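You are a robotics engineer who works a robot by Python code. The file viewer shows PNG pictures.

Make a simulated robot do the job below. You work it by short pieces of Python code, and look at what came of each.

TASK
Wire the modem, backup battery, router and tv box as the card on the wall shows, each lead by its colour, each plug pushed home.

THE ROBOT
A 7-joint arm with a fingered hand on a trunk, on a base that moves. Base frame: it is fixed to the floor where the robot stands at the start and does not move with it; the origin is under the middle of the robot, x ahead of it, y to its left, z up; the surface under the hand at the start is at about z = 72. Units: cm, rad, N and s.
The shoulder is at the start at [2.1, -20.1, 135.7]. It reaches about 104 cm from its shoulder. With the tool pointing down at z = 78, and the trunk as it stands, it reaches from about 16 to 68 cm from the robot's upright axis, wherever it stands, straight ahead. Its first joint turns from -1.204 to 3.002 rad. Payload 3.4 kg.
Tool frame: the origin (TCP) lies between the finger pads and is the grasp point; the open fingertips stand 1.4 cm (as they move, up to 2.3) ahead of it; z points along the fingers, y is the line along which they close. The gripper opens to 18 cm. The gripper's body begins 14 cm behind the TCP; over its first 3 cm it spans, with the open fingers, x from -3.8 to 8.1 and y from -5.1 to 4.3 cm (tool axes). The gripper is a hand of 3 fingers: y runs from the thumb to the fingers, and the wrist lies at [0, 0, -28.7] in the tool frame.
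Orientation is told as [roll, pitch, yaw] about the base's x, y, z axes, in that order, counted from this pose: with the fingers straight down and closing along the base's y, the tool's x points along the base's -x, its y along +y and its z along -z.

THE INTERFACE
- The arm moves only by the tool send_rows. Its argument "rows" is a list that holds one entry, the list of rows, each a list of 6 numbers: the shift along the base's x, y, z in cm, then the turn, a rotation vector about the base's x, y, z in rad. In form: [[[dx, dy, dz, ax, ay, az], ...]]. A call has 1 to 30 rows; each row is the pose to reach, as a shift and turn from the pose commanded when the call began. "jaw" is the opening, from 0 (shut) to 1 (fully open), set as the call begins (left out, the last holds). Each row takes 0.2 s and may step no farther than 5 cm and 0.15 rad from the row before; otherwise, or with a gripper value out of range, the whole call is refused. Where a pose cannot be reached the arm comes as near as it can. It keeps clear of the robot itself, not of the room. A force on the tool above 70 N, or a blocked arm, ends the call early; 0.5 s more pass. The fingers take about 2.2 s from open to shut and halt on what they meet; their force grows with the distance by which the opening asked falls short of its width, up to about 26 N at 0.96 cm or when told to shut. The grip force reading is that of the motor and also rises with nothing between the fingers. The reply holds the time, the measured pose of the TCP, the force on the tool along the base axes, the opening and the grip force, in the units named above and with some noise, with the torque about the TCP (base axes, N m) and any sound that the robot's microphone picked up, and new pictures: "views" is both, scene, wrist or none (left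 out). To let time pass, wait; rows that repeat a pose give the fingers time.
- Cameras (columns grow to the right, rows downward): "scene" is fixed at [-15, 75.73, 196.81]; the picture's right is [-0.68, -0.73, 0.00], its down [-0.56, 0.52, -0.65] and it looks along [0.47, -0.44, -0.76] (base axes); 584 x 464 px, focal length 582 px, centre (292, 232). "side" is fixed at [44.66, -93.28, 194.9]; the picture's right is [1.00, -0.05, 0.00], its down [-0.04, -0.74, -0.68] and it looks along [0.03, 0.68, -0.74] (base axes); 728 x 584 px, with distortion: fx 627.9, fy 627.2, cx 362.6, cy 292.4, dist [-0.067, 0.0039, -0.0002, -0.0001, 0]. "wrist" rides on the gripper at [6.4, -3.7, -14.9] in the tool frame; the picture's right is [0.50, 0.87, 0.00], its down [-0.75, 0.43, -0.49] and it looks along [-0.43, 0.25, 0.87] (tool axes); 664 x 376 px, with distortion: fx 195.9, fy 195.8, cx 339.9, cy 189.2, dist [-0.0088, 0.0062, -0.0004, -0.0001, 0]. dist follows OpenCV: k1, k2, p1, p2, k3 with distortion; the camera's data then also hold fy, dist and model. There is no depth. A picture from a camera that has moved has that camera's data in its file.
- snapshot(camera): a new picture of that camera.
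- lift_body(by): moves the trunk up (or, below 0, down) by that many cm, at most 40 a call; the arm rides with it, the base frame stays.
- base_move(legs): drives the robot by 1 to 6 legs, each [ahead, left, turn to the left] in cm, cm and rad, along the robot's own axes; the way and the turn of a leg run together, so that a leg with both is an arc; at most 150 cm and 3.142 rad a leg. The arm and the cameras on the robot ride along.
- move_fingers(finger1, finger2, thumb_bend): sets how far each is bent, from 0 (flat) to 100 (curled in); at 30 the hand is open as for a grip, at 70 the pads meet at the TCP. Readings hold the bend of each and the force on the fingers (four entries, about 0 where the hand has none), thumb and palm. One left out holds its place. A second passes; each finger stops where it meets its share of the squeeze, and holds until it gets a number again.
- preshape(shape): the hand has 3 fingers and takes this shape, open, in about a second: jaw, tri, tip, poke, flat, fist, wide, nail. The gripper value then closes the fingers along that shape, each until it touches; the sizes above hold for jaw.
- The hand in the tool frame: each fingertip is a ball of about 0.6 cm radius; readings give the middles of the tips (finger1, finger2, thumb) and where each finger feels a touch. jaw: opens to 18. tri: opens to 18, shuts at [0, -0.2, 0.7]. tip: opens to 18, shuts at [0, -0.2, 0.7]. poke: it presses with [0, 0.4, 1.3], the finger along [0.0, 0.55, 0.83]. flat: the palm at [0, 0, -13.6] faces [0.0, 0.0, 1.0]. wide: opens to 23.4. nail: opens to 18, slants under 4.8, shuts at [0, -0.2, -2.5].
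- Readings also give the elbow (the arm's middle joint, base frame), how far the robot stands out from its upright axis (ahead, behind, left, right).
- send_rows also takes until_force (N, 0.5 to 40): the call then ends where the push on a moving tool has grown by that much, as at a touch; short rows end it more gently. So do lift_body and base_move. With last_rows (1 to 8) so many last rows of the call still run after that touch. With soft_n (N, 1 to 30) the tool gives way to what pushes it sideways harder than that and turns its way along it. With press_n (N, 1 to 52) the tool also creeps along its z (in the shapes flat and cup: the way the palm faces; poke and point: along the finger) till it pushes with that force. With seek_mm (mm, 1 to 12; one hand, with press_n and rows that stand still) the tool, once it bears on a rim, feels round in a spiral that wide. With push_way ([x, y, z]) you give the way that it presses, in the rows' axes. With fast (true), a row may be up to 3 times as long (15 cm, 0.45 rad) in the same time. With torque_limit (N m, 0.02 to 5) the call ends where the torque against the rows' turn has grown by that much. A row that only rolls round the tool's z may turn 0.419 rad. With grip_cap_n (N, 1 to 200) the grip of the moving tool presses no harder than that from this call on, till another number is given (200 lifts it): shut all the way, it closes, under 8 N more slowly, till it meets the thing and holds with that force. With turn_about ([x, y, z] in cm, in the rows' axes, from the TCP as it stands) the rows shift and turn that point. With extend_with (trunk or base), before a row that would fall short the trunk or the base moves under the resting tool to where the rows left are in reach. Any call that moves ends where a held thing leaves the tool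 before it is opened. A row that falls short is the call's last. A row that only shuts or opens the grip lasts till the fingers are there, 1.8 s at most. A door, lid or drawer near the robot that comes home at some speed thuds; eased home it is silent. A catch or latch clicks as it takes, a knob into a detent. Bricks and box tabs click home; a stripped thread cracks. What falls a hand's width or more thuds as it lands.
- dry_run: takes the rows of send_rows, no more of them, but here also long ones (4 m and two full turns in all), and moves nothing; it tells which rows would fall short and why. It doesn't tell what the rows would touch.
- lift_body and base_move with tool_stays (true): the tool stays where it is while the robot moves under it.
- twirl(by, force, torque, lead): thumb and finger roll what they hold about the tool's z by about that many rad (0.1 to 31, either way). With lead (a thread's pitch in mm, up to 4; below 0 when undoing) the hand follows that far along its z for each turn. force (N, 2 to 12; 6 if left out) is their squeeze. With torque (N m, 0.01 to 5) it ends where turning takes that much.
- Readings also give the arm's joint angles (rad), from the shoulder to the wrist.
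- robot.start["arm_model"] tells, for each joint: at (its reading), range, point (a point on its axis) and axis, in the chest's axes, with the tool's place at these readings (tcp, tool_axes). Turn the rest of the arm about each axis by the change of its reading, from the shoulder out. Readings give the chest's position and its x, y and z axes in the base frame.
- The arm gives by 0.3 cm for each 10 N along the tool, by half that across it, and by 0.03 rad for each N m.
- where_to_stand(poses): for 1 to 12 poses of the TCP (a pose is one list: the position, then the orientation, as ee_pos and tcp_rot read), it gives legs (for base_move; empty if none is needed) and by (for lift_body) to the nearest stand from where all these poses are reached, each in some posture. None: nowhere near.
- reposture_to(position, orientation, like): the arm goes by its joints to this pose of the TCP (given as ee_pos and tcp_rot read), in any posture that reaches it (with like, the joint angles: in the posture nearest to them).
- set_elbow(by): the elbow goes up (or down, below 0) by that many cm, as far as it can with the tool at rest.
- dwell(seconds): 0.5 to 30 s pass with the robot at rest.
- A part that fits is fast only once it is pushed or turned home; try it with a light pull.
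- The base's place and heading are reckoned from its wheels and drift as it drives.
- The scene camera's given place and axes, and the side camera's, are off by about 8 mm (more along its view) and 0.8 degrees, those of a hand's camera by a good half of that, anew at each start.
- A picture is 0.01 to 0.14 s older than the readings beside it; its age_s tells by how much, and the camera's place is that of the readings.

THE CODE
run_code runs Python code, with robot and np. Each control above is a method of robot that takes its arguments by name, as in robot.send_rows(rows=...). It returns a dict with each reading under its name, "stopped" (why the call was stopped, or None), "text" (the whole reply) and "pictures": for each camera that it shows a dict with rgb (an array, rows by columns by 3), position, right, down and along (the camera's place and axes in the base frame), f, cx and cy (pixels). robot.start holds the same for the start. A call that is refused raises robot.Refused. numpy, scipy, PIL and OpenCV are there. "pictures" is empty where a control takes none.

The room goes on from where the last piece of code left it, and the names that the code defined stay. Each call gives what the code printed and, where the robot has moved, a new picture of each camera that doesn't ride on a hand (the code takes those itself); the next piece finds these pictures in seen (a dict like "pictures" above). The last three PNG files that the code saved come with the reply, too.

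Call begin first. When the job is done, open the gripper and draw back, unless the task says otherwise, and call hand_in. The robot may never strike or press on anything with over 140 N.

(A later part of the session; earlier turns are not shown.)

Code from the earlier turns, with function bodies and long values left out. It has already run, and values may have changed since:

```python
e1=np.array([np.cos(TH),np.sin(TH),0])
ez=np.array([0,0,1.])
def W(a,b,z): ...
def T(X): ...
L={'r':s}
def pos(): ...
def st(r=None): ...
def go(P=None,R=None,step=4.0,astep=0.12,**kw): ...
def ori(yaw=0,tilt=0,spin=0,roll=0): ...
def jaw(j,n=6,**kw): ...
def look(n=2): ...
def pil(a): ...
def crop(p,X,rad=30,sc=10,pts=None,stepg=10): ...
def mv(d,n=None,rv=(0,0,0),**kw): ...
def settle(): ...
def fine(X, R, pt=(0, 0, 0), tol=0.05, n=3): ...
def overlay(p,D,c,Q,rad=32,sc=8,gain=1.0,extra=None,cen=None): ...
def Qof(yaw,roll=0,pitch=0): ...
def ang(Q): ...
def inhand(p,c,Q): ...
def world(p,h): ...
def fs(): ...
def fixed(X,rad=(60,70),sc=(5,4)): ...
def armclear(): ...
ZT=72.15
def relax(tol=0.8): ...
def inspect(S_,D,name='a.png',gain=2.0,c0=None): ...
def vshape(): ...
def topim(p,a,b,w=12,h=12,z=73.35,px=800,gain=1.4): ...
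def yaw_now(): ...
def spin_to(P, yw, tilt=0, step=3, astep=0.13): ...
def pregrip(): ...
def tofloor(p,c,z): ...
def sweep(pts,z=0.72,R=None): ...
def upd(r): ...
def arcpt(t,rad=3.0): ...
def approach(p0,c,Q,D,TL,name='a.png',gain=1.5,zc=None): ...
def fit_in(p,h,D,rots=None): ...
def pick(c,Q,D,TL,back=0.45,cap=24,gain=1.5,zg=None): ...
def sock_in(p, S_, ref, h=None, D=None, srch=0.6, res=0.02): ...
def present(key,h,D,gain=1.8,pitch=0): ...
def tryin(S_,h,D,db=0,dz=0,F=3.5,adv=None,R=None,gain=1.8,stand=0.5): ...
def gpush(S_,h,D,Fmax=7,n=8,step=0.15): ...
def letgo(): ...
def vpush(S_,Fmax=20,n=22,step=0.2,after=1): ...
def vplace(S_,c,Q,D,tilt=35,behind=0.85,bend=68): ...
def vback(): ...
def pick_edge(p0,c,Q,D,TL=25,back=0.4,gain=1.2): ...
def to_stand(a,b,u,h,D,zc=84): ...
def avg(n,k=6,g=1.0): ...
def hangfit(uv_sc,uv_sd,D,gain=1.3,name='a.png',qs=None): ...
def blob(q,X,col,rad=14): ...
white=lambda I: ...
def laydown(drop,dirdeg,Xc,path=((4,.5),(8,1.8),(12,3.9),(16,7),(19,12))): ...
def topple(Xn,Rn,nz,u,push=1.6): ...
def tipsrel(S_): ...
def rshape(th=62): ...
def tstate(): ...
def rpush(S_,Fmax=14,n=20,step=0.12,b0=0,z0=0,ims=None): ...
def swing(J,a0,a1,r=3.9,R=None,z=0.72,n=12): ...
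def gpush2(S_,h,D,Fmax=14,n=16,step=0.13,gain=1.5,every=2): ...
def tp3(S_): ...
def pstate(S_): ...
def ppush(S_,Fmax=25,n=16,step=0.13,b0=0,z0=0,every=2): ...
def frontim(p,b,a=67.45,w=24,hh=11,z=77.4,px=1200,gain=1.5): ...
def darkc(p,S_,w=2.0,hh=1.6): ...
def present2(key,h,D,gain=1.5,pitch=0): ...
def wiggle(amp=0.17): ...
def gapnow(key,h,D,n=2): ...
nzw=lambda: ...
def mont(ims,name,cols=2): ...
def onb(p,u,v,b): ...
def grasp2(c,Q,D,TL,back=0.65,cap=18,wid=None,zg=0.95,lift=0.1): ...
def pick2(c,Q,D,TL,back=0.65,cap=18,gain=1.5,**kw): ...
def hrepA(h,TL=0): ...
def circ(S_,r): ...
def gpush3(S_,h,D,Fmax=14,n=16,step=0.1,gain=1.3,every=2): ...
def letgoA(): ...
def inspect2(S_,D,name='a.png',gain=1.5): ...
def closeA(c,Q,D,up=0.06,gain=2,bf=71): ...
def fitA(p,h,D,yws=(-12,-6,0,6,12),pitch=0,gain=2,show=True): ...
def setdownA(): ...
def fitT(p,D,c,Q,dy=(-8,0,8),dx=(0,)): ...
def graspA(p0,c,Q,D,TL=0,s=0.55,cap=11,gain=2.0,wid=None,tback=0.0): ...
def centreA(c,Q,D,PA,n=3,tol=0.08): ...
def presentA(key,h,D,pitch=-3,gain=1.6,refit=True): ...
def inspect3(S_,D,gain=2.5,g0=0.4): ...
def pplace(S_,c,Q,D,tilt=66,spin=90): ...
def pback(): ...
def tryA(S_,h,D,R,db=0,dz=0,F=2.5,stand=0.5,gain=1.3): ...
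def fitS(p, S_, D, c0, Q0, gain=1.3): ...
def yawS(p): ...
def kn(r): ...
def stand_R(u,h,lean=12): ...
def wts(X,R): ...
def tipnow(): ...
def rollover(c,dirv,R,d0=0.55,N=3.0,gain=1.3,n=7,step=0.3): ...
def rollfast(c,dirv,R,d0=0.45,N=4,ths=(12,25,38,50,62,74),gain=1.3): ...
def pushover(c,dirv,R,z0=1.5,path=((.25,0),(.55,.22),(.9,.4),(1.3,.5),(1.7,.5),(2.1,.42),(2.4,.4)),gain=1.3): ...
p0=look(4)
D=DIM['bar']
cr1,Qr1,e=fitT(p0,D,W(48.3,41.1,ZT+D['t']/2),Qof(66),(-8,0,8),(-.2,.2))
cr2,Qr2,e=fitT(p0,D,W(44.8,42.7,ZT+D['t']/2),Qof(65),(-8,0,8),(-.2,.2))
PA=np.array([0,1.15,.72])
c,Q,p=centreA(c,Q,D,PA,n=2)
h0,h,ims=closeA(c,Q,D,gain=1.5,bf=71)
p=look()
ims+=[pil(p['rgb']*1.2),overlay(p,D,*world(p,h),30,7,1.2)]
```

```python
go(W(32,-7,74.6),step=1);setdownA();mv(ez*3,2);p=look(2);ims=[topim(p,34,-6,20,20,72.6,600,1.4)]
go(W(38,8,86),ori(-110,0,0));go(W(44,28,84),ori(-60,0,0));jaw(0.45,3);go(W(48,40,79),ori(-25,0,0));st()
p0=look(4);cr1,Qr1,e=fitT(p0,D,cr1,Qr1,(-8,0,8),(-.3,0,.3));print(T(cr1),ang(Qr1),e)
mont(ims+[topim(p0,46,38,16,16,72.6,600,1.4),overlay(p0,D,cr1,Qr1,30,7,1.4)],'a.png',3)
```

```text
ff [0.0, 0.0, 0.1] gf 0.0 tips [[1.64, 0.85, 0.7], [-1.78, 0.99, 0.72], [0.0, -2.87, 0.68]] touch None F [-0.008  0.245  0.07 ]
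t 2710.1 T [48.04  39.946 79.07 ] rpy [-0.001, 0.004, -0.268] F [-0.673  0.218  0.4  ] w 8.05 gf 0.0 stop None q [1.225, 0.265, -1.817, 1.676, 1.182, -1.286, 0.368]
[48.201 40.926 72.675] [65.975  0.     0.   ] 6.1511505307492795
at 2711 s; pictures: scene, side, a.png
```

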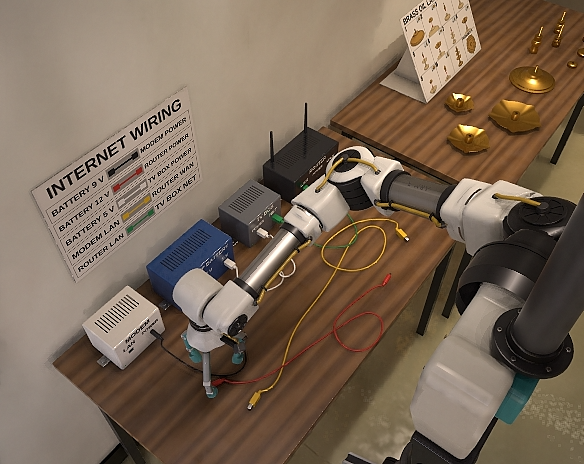

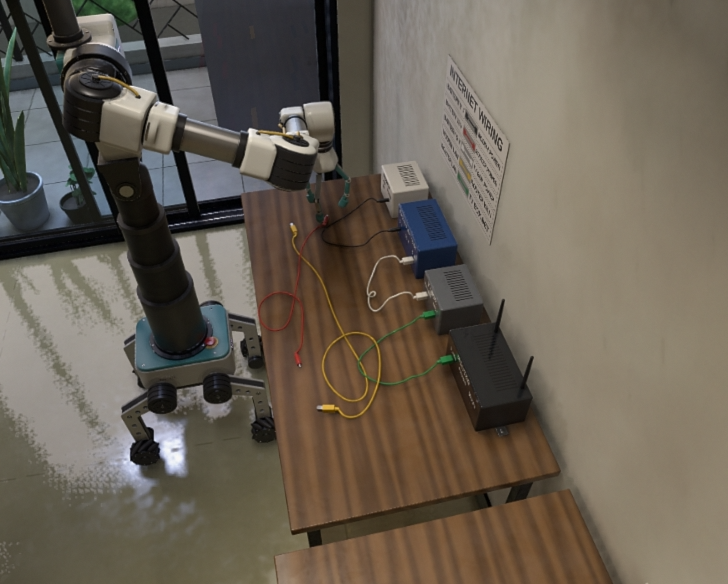

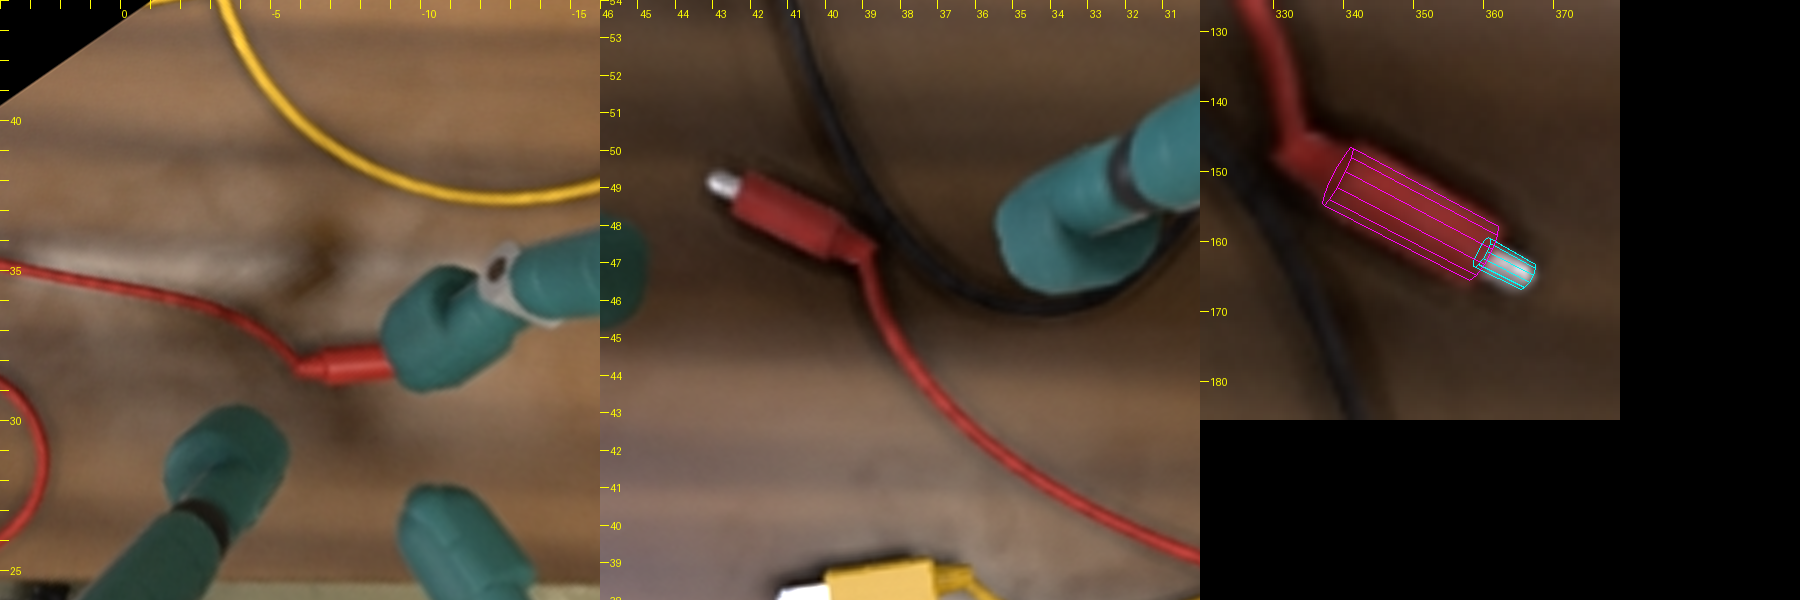

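```python
def psweep(pts,R,z=0.72):
    upd(robot.preshape(shape='poke'));settle();PKt=np.array(L['r']['fingertips'][2])
    X=W(*pts[0],ZT+z);go(X+ez*3.5-R@PKt,R,step=2);fine(X+ez*1.5,R,PKt,n=1);rr=mv(-ez*1.5,8,until_force=1.5);print(rr['stopped'])
    for a_,b_ in zip(pts[:-1],pts[1:]):
        d=W(b_[0]-a_[0],b_[1]-a_[1],0);mv(d,min(30,int(np.linalg.norm(d)/.5)+1),until_force=3)
    settle();fs();mv(-d/np.linalg.norm(d)*.5+ez*.2,2);mv(ez*5,4)
go(W(50,41,81),ori(0,10,30));psweep([(51.6,42.6),(51.2,36.5)],ori(0,25,90))
upd(robot.preshape(shape='jaw'));jaw(0.45,3);go(W(48,40,79),ori(-25,0,0));p0=look(4);cr1,Qr1,e=fitT(p0,D,cr1,Qr1,(-8,0,8),(-.3,0,.3));print(T(cr1),ang(Qr1),e)
mont([topim(p0,50,36,24,24,72.6,700,1.4),overlay(p0,D,cr1,Qr1,30,7,1.4)],'a.png',3)
```

```text
None
ff [0.0, 0.1, 0.1] gf 0.0 tips [[1.34, 0.76, -4.56], [-1.37, 0.81, -4.66], [-0.03, -0.06, 0.81]] touch None F [ 0.061  0.355 -0.25 ]
[48.23  40.918 72.675] [65.895  0.     0.   ] 7.097034799314018
at 2735 s; pictures: scene, side, a.png
```

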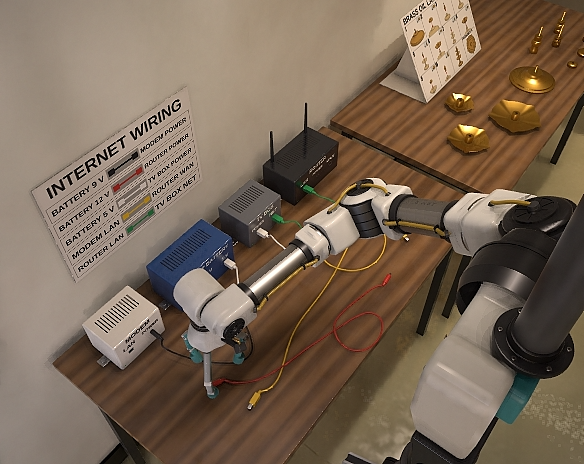

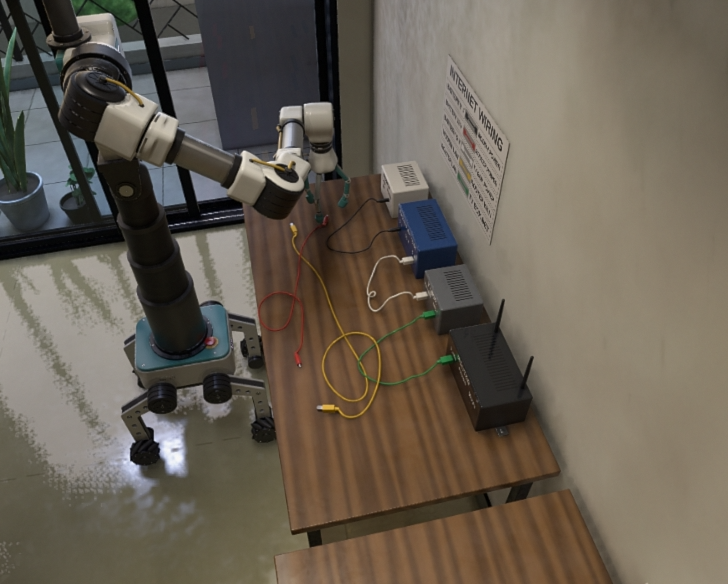

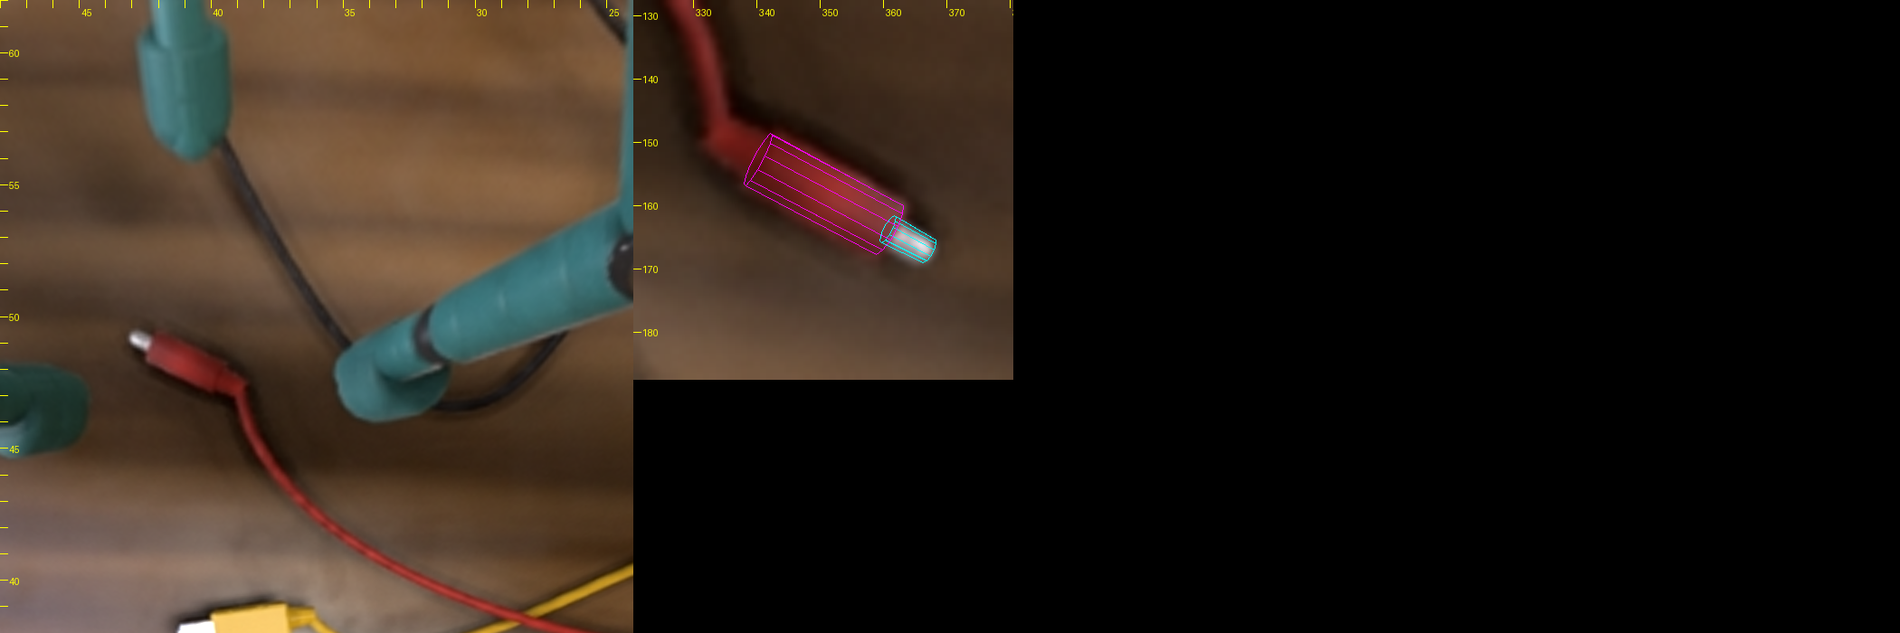

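```python
c,Q,pa,ims=graspA(p0,cr1,Qr1,D,cap=12,s=0.55,tback=0.6,gain=1.5);fs()
mv(ez*0.08,1);PA=np.array([0,1.4,.72]);c,Q,p=centreA(c,Q,D,PA,n=2)
h0,h,im2=closeA(c,Q,D,gain=1.5,bf=71);mont(ims[1:]+im2,'a.png',3)
```

```text
turned 0 q7 0.265
ff [0.1, 0.1, 0.1] gf 0.0 tips [[1.52, 0.91, 0.78], [-1.57, 0.89, 0.68], [0.03, -2.93, 0.72]] touch None F [ 0.04   0.115 -0.49 ]
in tool [-0.16  1.4   1.27] dyaw -1.2 9.0
in tool [0.12 1.38 1.28] dyaw 2.0 9.1
touch at 0.53 [0.0, 2.4, 0.0, 0.0, 0.1, 0.0] [[1.52, 0.91, 0.78], [-1.57, 0.89, 0.68], [0.03, -2.93, 0.72]]
in tool [-0.114  1.392  0.734] wanted [0.   1.37 0.72] [63.762  0.     0.   ]
ff [0.1, 0.1, 0.1] gf 0.2 tips [[1.61, 0.95, 0.64], [-1.61, 0.85, 0.69], [0.03, -2.93, 0.72]] touch [None, None, [-0.01, -3.06, 1.31]] F [ 0.068 -0.428  1.22 ]
in tool [-0.17  1.39  0.82] 8.1 table f 0.1
in tool [-0.07  1.33  0.79] 8.4 table f 0.0
ff [8.3, 5.9, 0.1] gf 7.1 tips [[1.18, 0.5, 0.98], [-0.61, 0.42, 0.71], [-0.08, -2.89, 0.66]] touch [[0.89, 0.51, 1.06], [-0.29, 0.42, 0.73], None] F [ 1.126 -0.063  2.68 ]
[67.0, 69.0, 60.0]
in hand c [0.385 0.954 0.843] yaw,pitch,roll [-7.277  0.125 -0.058]
ff [5.0, 4.9, 0.0] gf 4.2 tips [[1.41, 0.48, 0.9], [-0.62, 0.46, 0.62], [-0.08, -2.89, 0.66]] touch [[0.87, 0.45, 0.94], [-0.15, 0.38, 0.75], None] F [-0.456  0.241  0.03 ]
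in hand c [0.405 0.972 0.845] yaw,pitch,roll [-5.097  0.125 -0.056]
at 2765 s; pictures: scene, side, a.png
```

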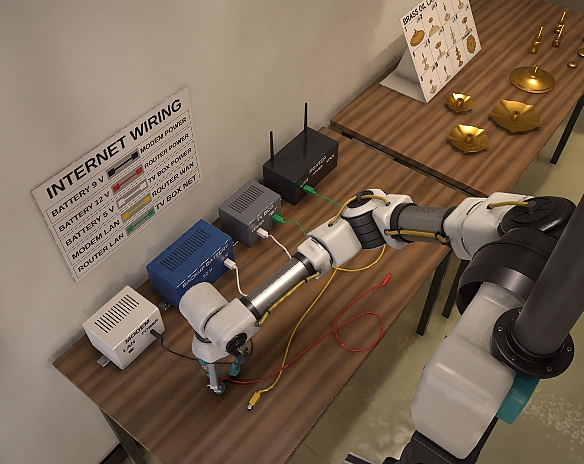

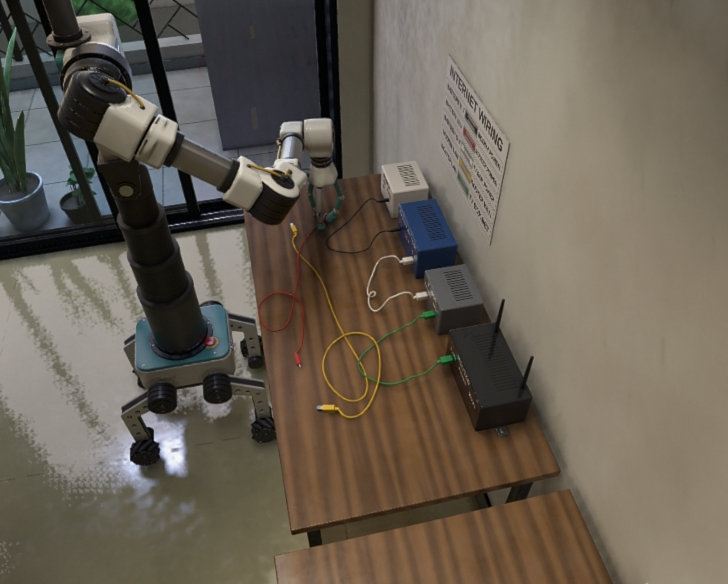

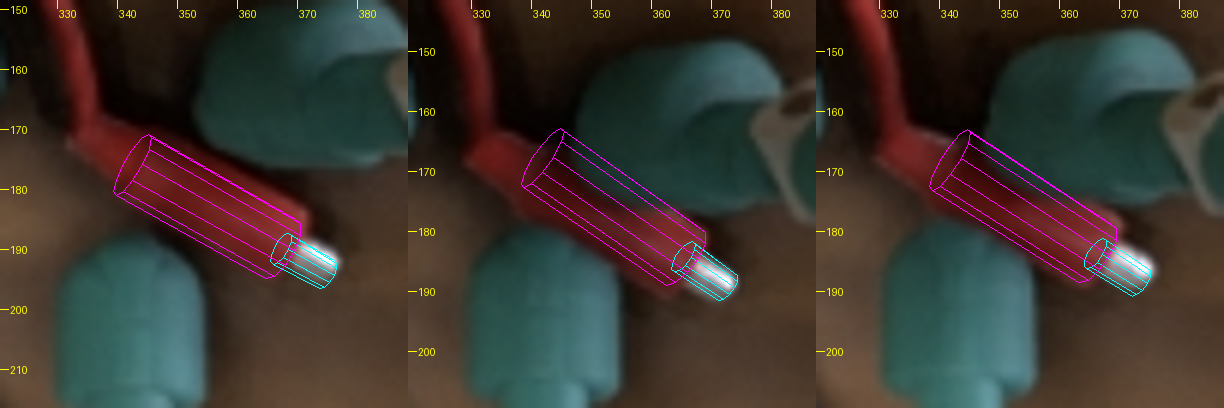

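```python
go(W(48,39,78),ori(65,0,-90),step=1.5);go(W(46,29,80),ori(45,0,-90),step=1.5,astep=.1);go(W(44,21,79),ori(25,0,-90),step=1.5,astep=.1);go(W(47.5,20.5,74.8),ori(10,0,-90),step=1.5,astep=.1);settle();fs()
p=look(2);ims=[topim(p,49,20,16,16,72.6,600,1.4)]
setdownA();mv(ez*1.5,2);p0=look(4);c,Q,e=fitT(p0,D,W(48.6,20.7,ZT+D['t']/2),Qof(10),(-12,0,12),(-.3,0,.3));print(T(c),ang(Q),e)
mont(ims+[topim(p0,49,20,16,16,72.6,600,1.4),overlay(p0,D,c,Q,30,7,1.4)],'a.png',3)
```

```text
ff [5.1, 4.8, 0.0] gf 4.7 tips [[1.41, 0.48, 0.9], [-0.62, 0.46, 0.62], [-0.08, -2.89, 0.66]] touch [[0.99, 0.39, 0.9], [-0.18, 0.41, 0.69], None] F [0.254 0.179 0.2  ]
ff [0.0, 0.0, 0.0] gf 0.0 tips [[1.87, 1.0, 0.79], [-1.24, 0.75, 0.72], [-0.08, -2.89, 0.66]] touch None F [ 0.122 -0.001  0.31 ]
[48.21  20.86  72.675] [-5.748  0.     0.   ] 7.962509506855455
at 2779 s; pictures: scene, side, a.png
```

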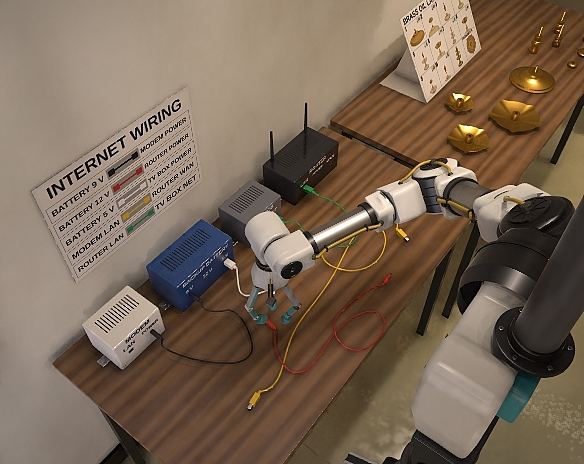

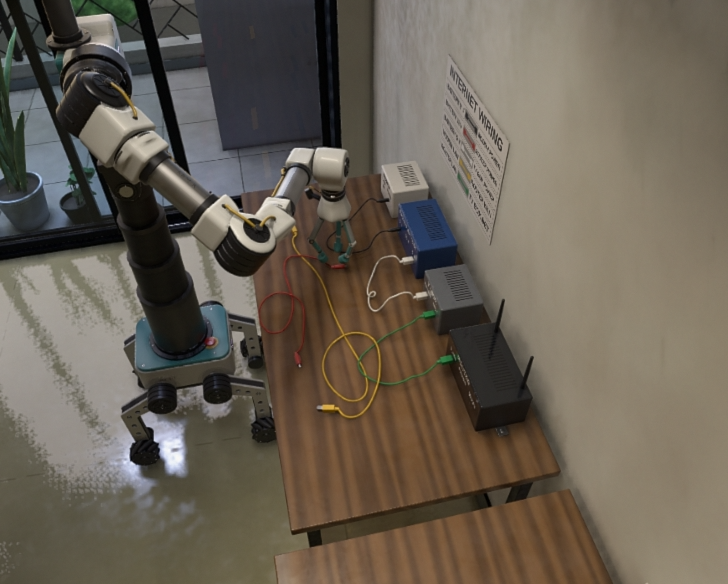

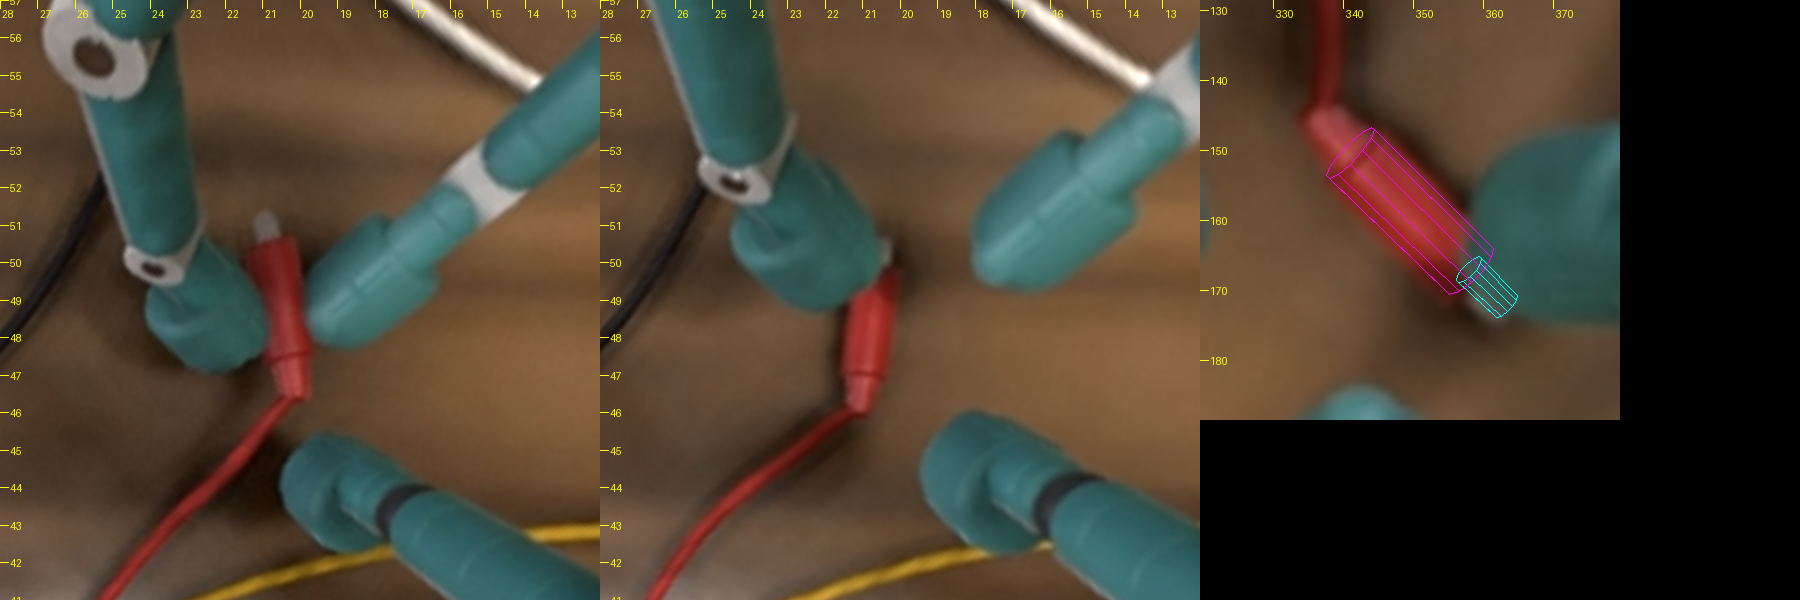

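```python
c,Q,pa,ims=graspA(p0,c,Q,D,cap=12,s=0.55,tback=0.4,gain=1.5);fs()
mv(ez*0.12,1);PA=np.array([0,1.42,.72]);c,Q,p=centreA(c,Q,D,PA,n=2);fs();print(T(p['Pt']+p['Rt']@PA)[2]-ZT)
mont(ims[1:]+[overlay(p,D,c,Q,30,8,1.5),crop(dict(p,rgb=p['rgb']*1.5),c,30,8)],'a.png',3)
```

```text
turned -16 q7 1.229
ff [0.1, 0.0, 0.0] gf 0.1 tips [[1.61, 0.91, 0.72], [-1.52, 0.92, 0.66], [-0.04, -2.53, 0.67]] touch None F [ 0.273  0.054 -0.03 ]
in tool [0.06 1.44 1.29] dyaw -3.9 8.1
in tool [-0.08  1.32  1.22] dyaw -0.1 7.8
touch at 0.55 [0.7, 0.4, 0.0, 0.0, 0.1, 0.0] [[1.5, 0.97, 0.7], [-1.52, 0.92, 0.66], [-0.04, -2.53, 0.67]]
in tool [0.079 1.371 0.704] wanted [0.   1.37 0.72] [-9.807  0.     0.   ]
ff [0.9, 0.0, 0.1] gf 0.3 tips [[1.38, 0.85, 0.69], [-1.49, 0.78, 0.68], [0.1, -2.61, 0.7]] touch [[1.29, 0.95, 1.41], None, None] F [-0.496  0.593  1.29 ]
in tool [0.05 1.42 0.82] 8.3 table f 0.1
ff [0.1, 0.0, 0.0] gf 0.0 tips [[1.51, 0.83, 0.73], [-1.49, 0.78, 0.68], [0.1, -2.61, 0.7]] touch None F [0.047 0.093 0.23 ]
0.6237378248867032
at 2803 s; pictures: scene, side, a.png
```

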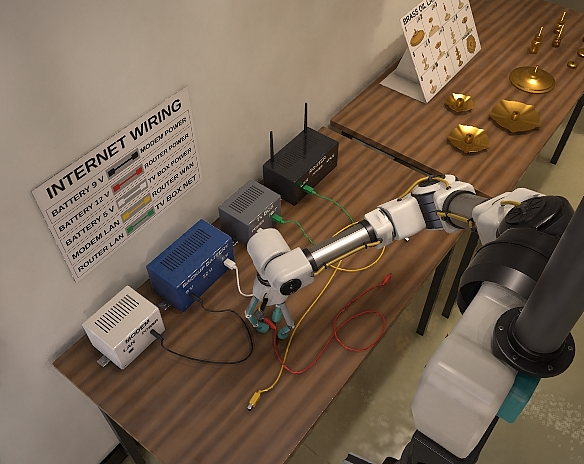

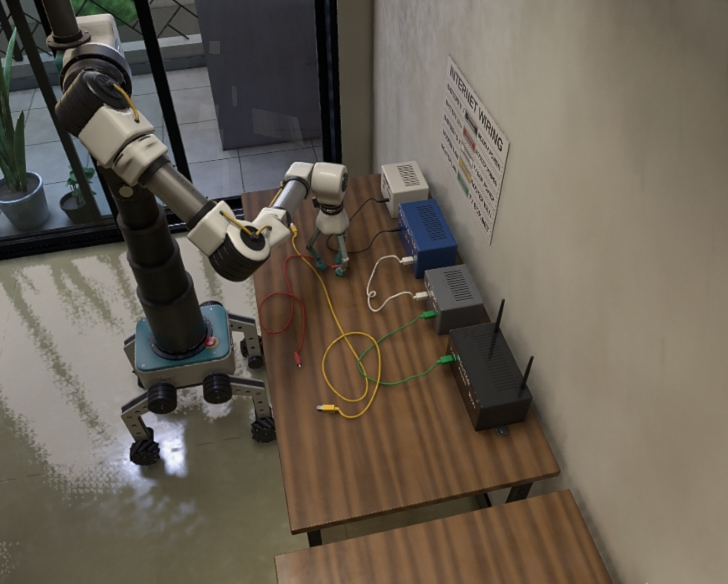

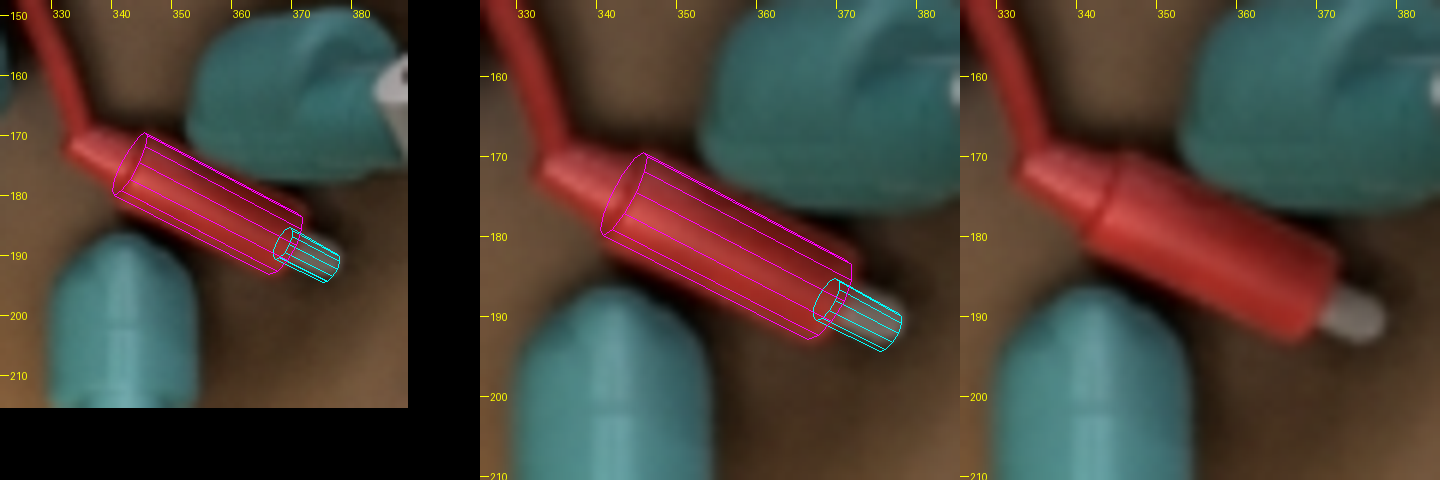

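```python
mv(ez*0.04,1);settle();h0,h,im2=closeA(c,Q,D,gain=1.5,bf=71)
p=look(3);h,im3=fitA(p,h,D,(-6,0,6),gain=1.5);mont(im2+im3,'a.png',4)
```

```text
ff [7.3, 7.1, 0.0] gf 7.6 tips [[0.93, 0.41, 0.71], [-1.02, 0.55, 0.76], [0.1, -2.61, 0.7]] touch [[0.46, 0.49, 0.8], [-0.58, 0.53, 0.91], None] F [-0.177 -0.264  0.71 ]
[68.0, 68.0, 61.0]
in hand c [0.002 1.149 0.955] yaw,pitch,roll [ 0.577 -0.175  0.048]
ff [7.0, 6.7, 0.0] gf 6.8 tips [[1.0, 0.54, 0.76], [-1.03, 0.49, 0.72], [0.1, -2.61, 0.7]] touch [[0.53, 0.51, 0.8], [-0.57, 0.43, 0.92], None] F [ 0.403 -0.252  0.   ]
in hand c [-0.004  1.175  0.944] yaw,pitch,roll [ 0.503 -0.175  0.048]
7.88 [-0.01  1.2   0.94] 0.1 | 7.88 [-0.    1.19  0.94] 0.1 | 7.74 [-0.05  1.2   0.94] 1.8 | 
in hand c [-0.051  1.197  0.944] yaw,pitch,roll [1.784 0.    0.   ]
at 2810 s; pictures: scene, side, a.png
```

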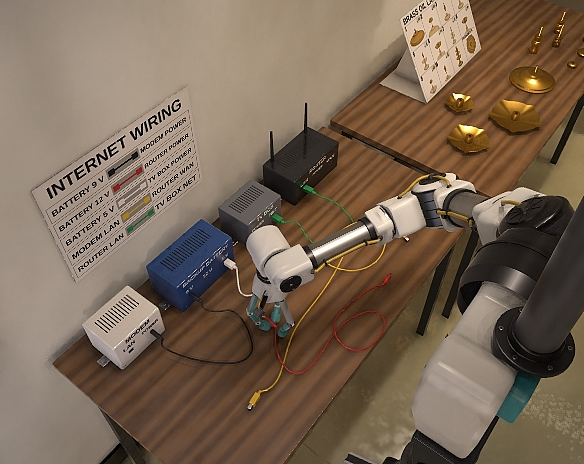

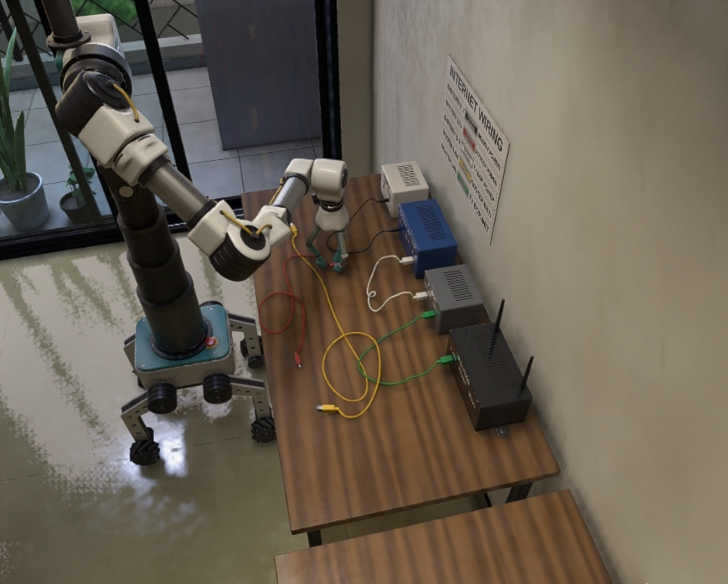

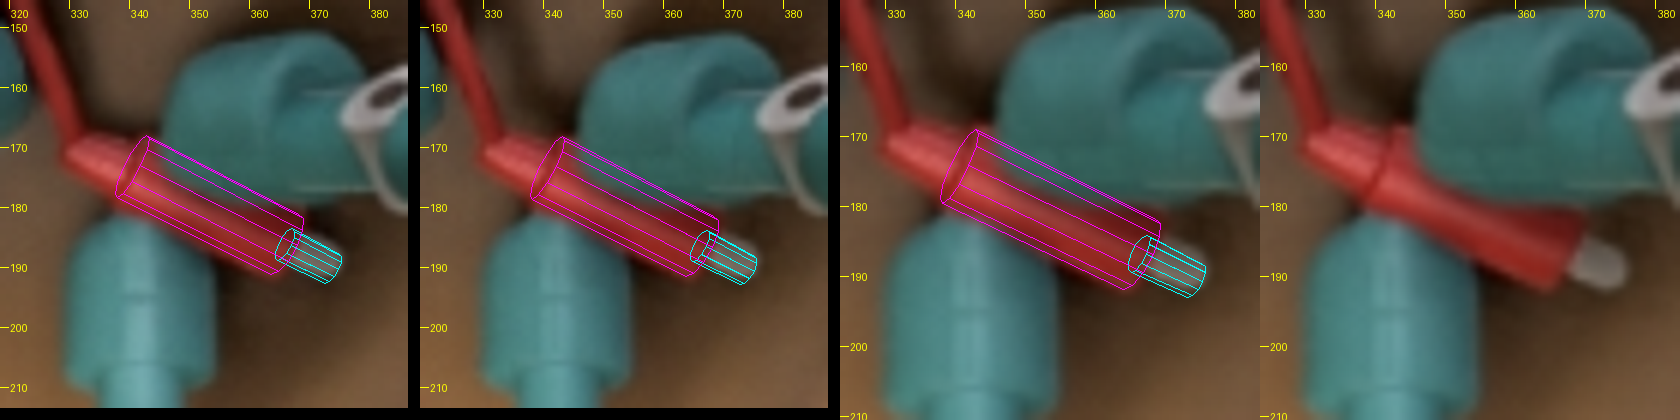

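```python
go(W(52,21,77.5),ori(0,0,-90),step=1.2,astep=.08)
upd(robot.move_fingers(thumb_bend=65.5));fs();upd(robot.move_fingers(thumb_bend=66.8));settle();fs()
p=look(3);h,im3=fitA(p,h,D,(-6,0,6),gain=1.5)
h,R,S2,ims=presentA('12V',h,D,pitch=-2.5,gain=1.6);mont(im3+ims+fixed(S2,(30,36),(6,5)),'a.png',3)
```

```text
ff [6.3, 6.2, 0.0] gf 6.2 tips [[0.99, 0.51, 0.82], [-0.94, 0.61, 0.73], [-0.02, -1.92, 0.9]] touch [[0.56, 0.54, 0.8], [-0.49, 0.6, 0.94], None] F [0.061 0.06  0.06 ]
ff [6.2, 6.3, 0.1] gf 6.2 tips [[0.95, 0.58, 0.78], [-0.94, 0.61, 0.73], [0.11, -1.85, 0.81]] touch [[0.6, 0.59, 0.81], [-0.5, 0.59, 0.92], None] F [0.27  0.035 0.16 ]
8.11 [0.11 1.36 0.94] -0.6 | 7.9 [0.02 1.41 0.94] 2.2 | 7.82 [0.02 1.42 0.94] 2.1 | 
in hand c [0.024 1.422 0.944] yaw,pitch,roll [2.106 0.    0.   ]
7.59 [0.01 1.44 0.94] 1.2 | 7.58 [0.01 1.44 0.94] 1.4 | 7.6 [0.01 1.43 0.94] 1.3 | 
in hand c [0.014 1.436 0.944] yaw,pitch,roll [1.373 0.    0.   ]
arm clear: table 28.8 wall 16.5 elbow [ 31.26    1.951 112.933]
ff [6.3, 6.2, 0.0] gf 6.2 tips [[0.95, 0.58, 0.78], [-0.96, 0.73, 0.77], [0.11, -1.85, 0.81]] touch [[0.62, 0.56, 0.78], [-0.51, 0.6, 0.98], None] F [-0.409  0.04   0.27 ]
socket seen off [-0.    0.04  0.06] 0.97 [ 0.    -0.018 -0.001] tilt 2.500000000000003
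at 2820 s; pictures: scene, side, a.png
```

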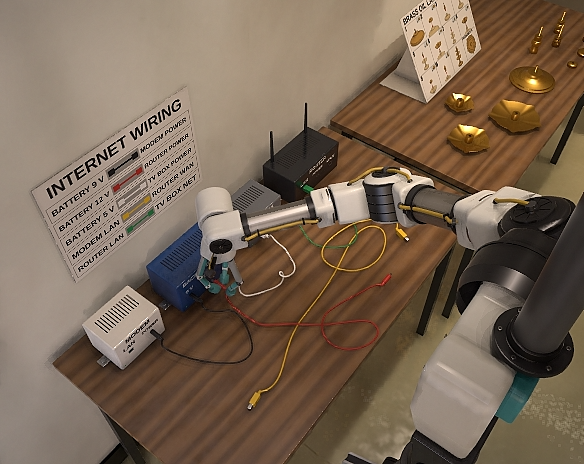

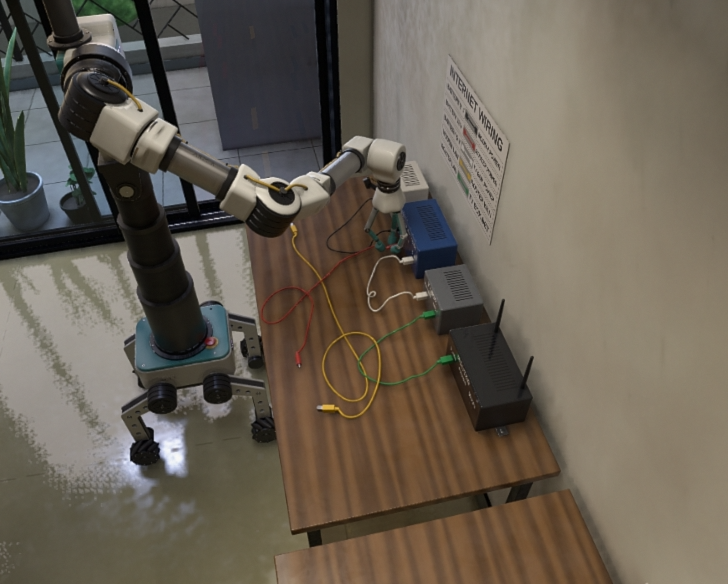

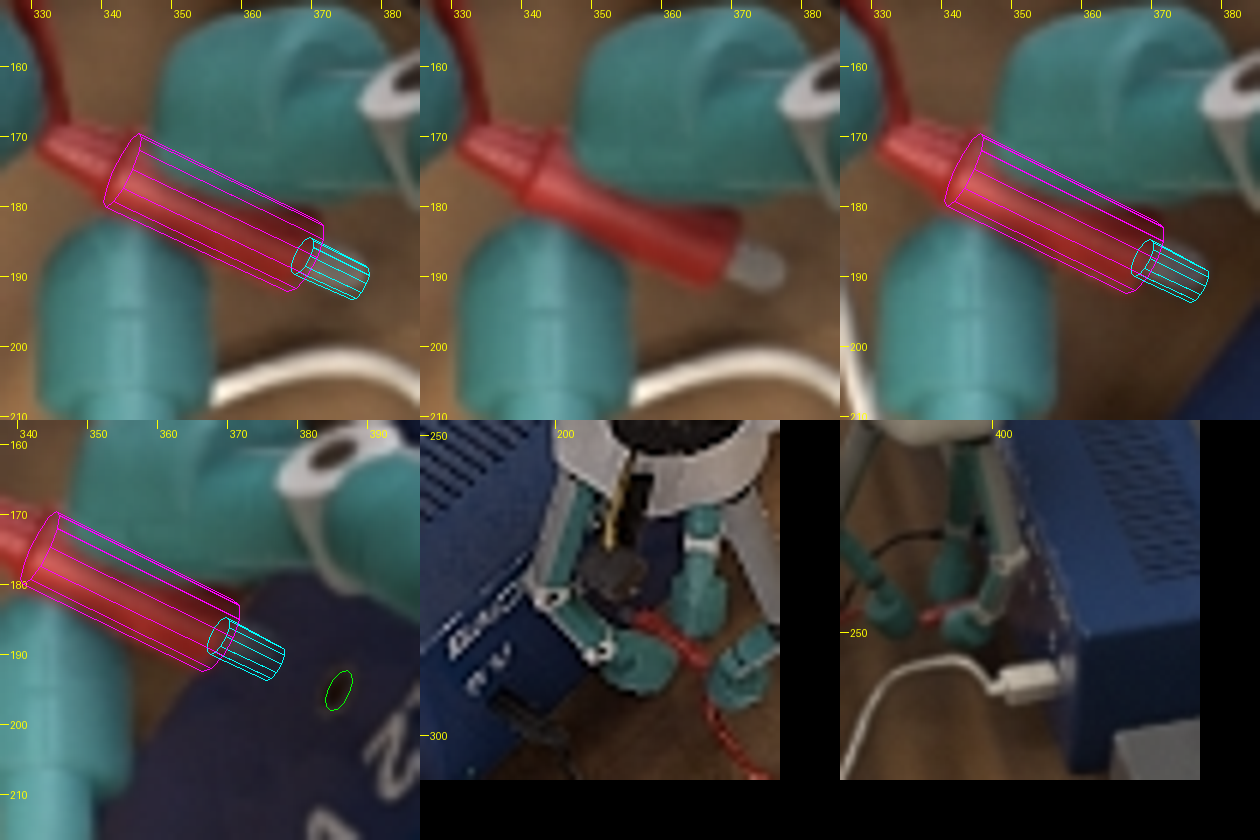

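```python
ims=tryA(S2,h,D,R,0,0.1);mont(ims,'a.png',2)
```

```text
(0, 0.1) free nose [ 0.375 -0.071  0.138] F [-2.825 -0.08  -0.28 ] [5.6, 5.4]
ff [5.6, 5.5, 0.1] gf 5.5 tips [[0.95, 0.35, 0.68], [-0.76, 0.51, 0.7], [0.03, -1.64, 0.81]] touch [[0.55, 0.74, 1.29], [-0.56, 0.72, 1.31], None] F [-1.885 -0.517 -0.55 ]
at 2828 s; pictures: scene, side, a.png
```

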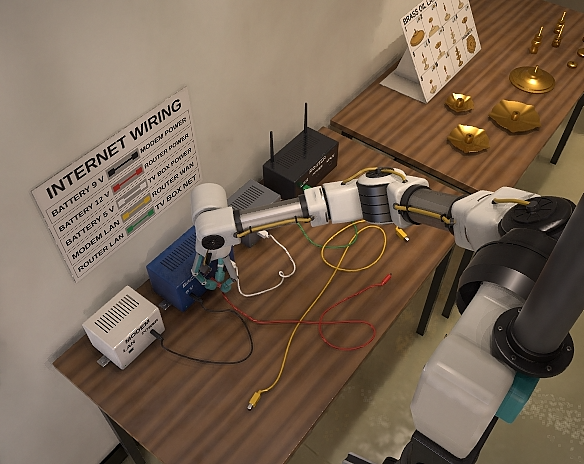

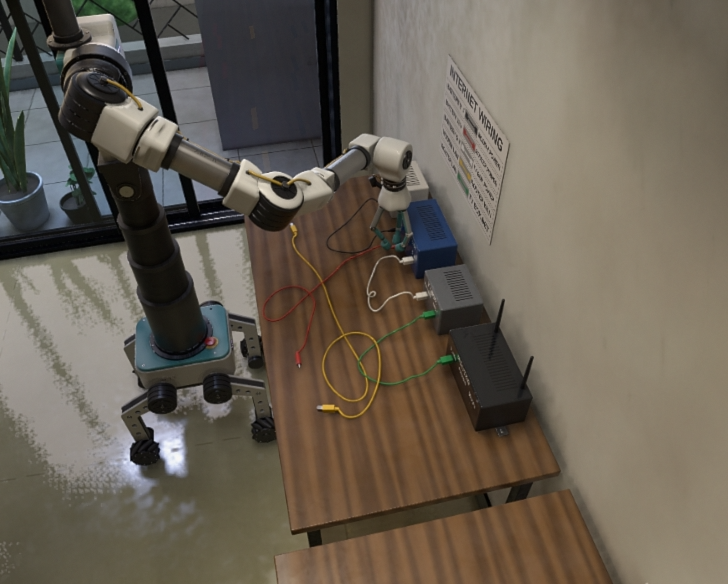

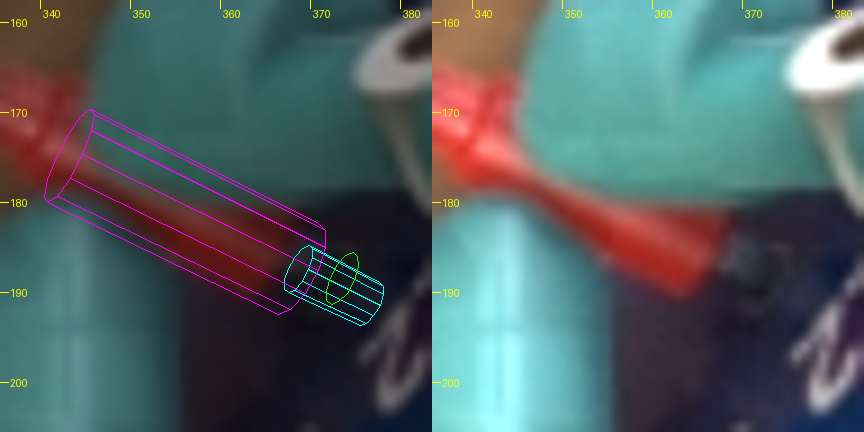

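```python
mv(-e1*1.0,2);go(W(59.5,22,74.3),ori(0,0,-90),step=1.0);p=look(2);fs();ims=[crop(dict(p,rgb=p['rgb']*1.6),pos()+e1*1.4-ez,36,6)]
r=mv([0,0,-1.2],8,until_force=1.5);settle();fs();st();p=look(2);ims.append(crop(dict(p,rgb=p['rgb']*1.6),pos()+e1*1.4-ez,36,6))
mont(ims+fixed(pos(),(30,36),(6,5)),'a.png',4)
```

```text
ff [6.2, 5.7, 0.1] gf 5.6 tips [[0.87, 0.47, 0.62], [-0.84, 0.51, 0.73], [0.03, -1.64, 0.81]] touch [[0.63, 0.81, 1.23], [-0.5, 0.89, 1.35], None] F [-0.159  0.078 -0.22 ]
ff [5.3, 5.5, 0.0] gf 4.8 tips [[0.87, 0.47, 0.62], [-0.75, 0.59, 0.7], [0.03, -1.64, 0.81]] touch [[0.56, 0.72, 1.27], [-0.47, 0.9, 1.31], None] F [-0.02  -0.352  1.56 ]
t 2833.7 T [59.21  22.125 74.04 ] rpy [0.007, 0.0, -1.397] F [ 0.639 -0.415  1.7  ] w 0.79 gf 4.8 stop None q [0.922, 0.421, -1.339, 1.332, 0.997, -1.377, 0.887]
at 2835 s; pictures: scene, side, a.png
```

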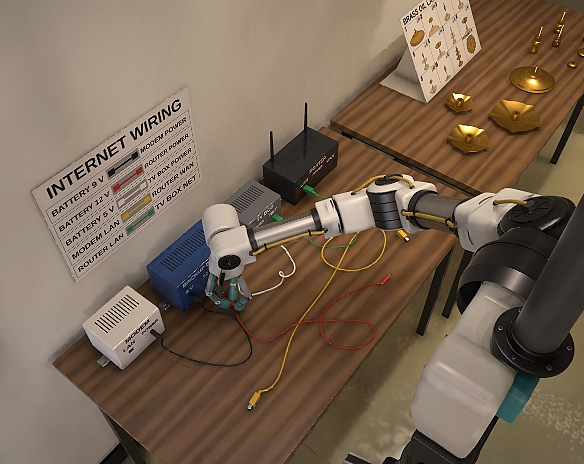

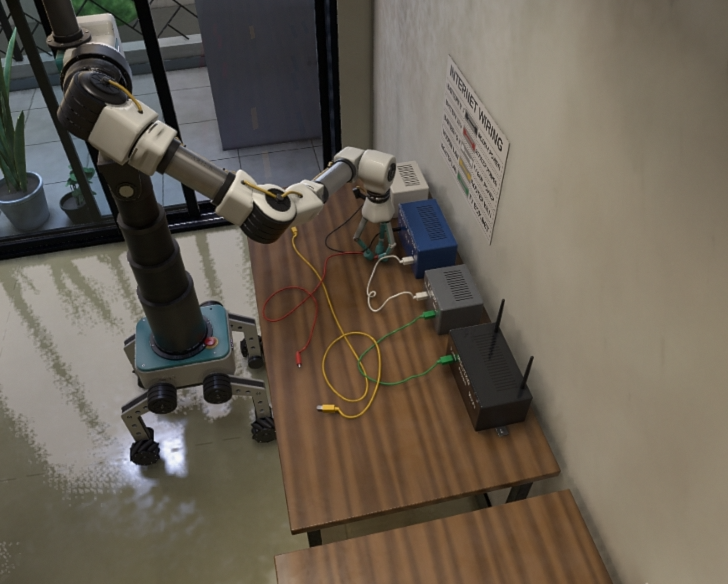

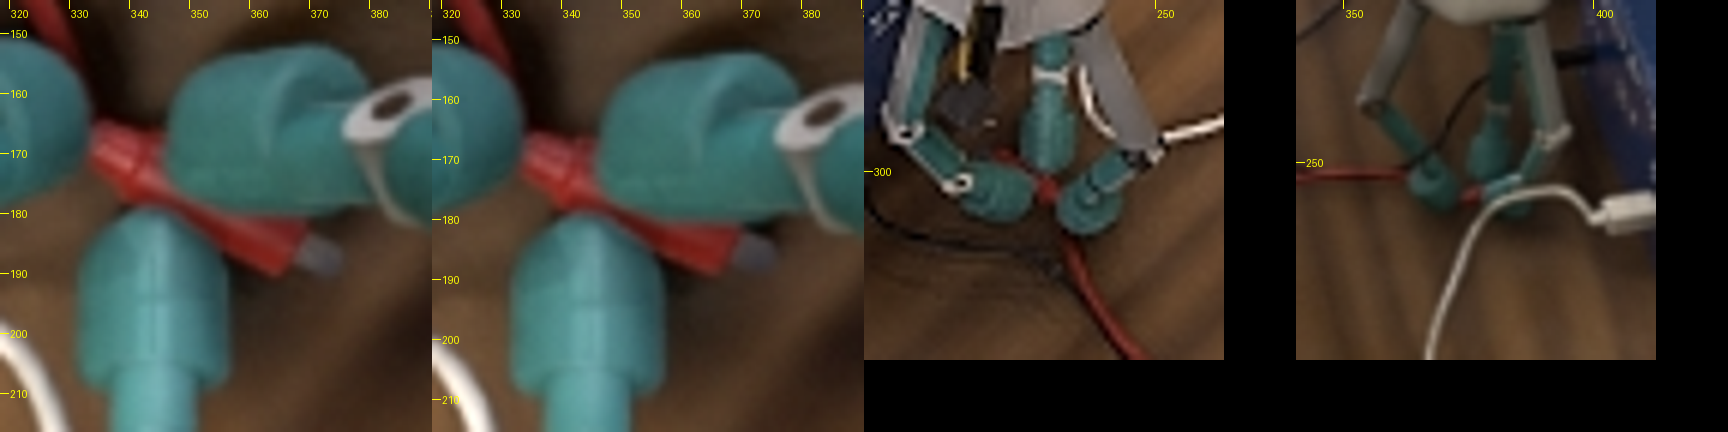

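```python
upd(robot.move_fingers(thumb_bend=62));upd(robot.move_fingers(finger1=65,finger2=65));settle();fs()
p0=look(3);c,Q,e=fitT(p0,D,W(60.5,22.1,ZT+D['t']/2),Qof(2),(-12,0,12),(-.3,0,.3));print(T(c),ang(Q),e,inhand(p0,c,Q)[0])
mont([topim(p0,60,22,14,14,72.6,600,1.6),overlay(p0,D,c,Q,30,8,1.6)],'a.png',2)
```

```text
ff [0.0, 0.0, 0.1] gf 0.1 tips [[1.47, 0.92, 0.78], [-1.42, 0.86, 0.68], [-0.04, -2.5, 0.83]] touch None F [ 0.225 -0.11  -0.21 ]
[60.584 22.035 72.675] [0.454 0.    0.   ] 8.625635312776858 [-0.045  1.278  1.329]
at 2838 s; pictures: scene, side, a.png
```

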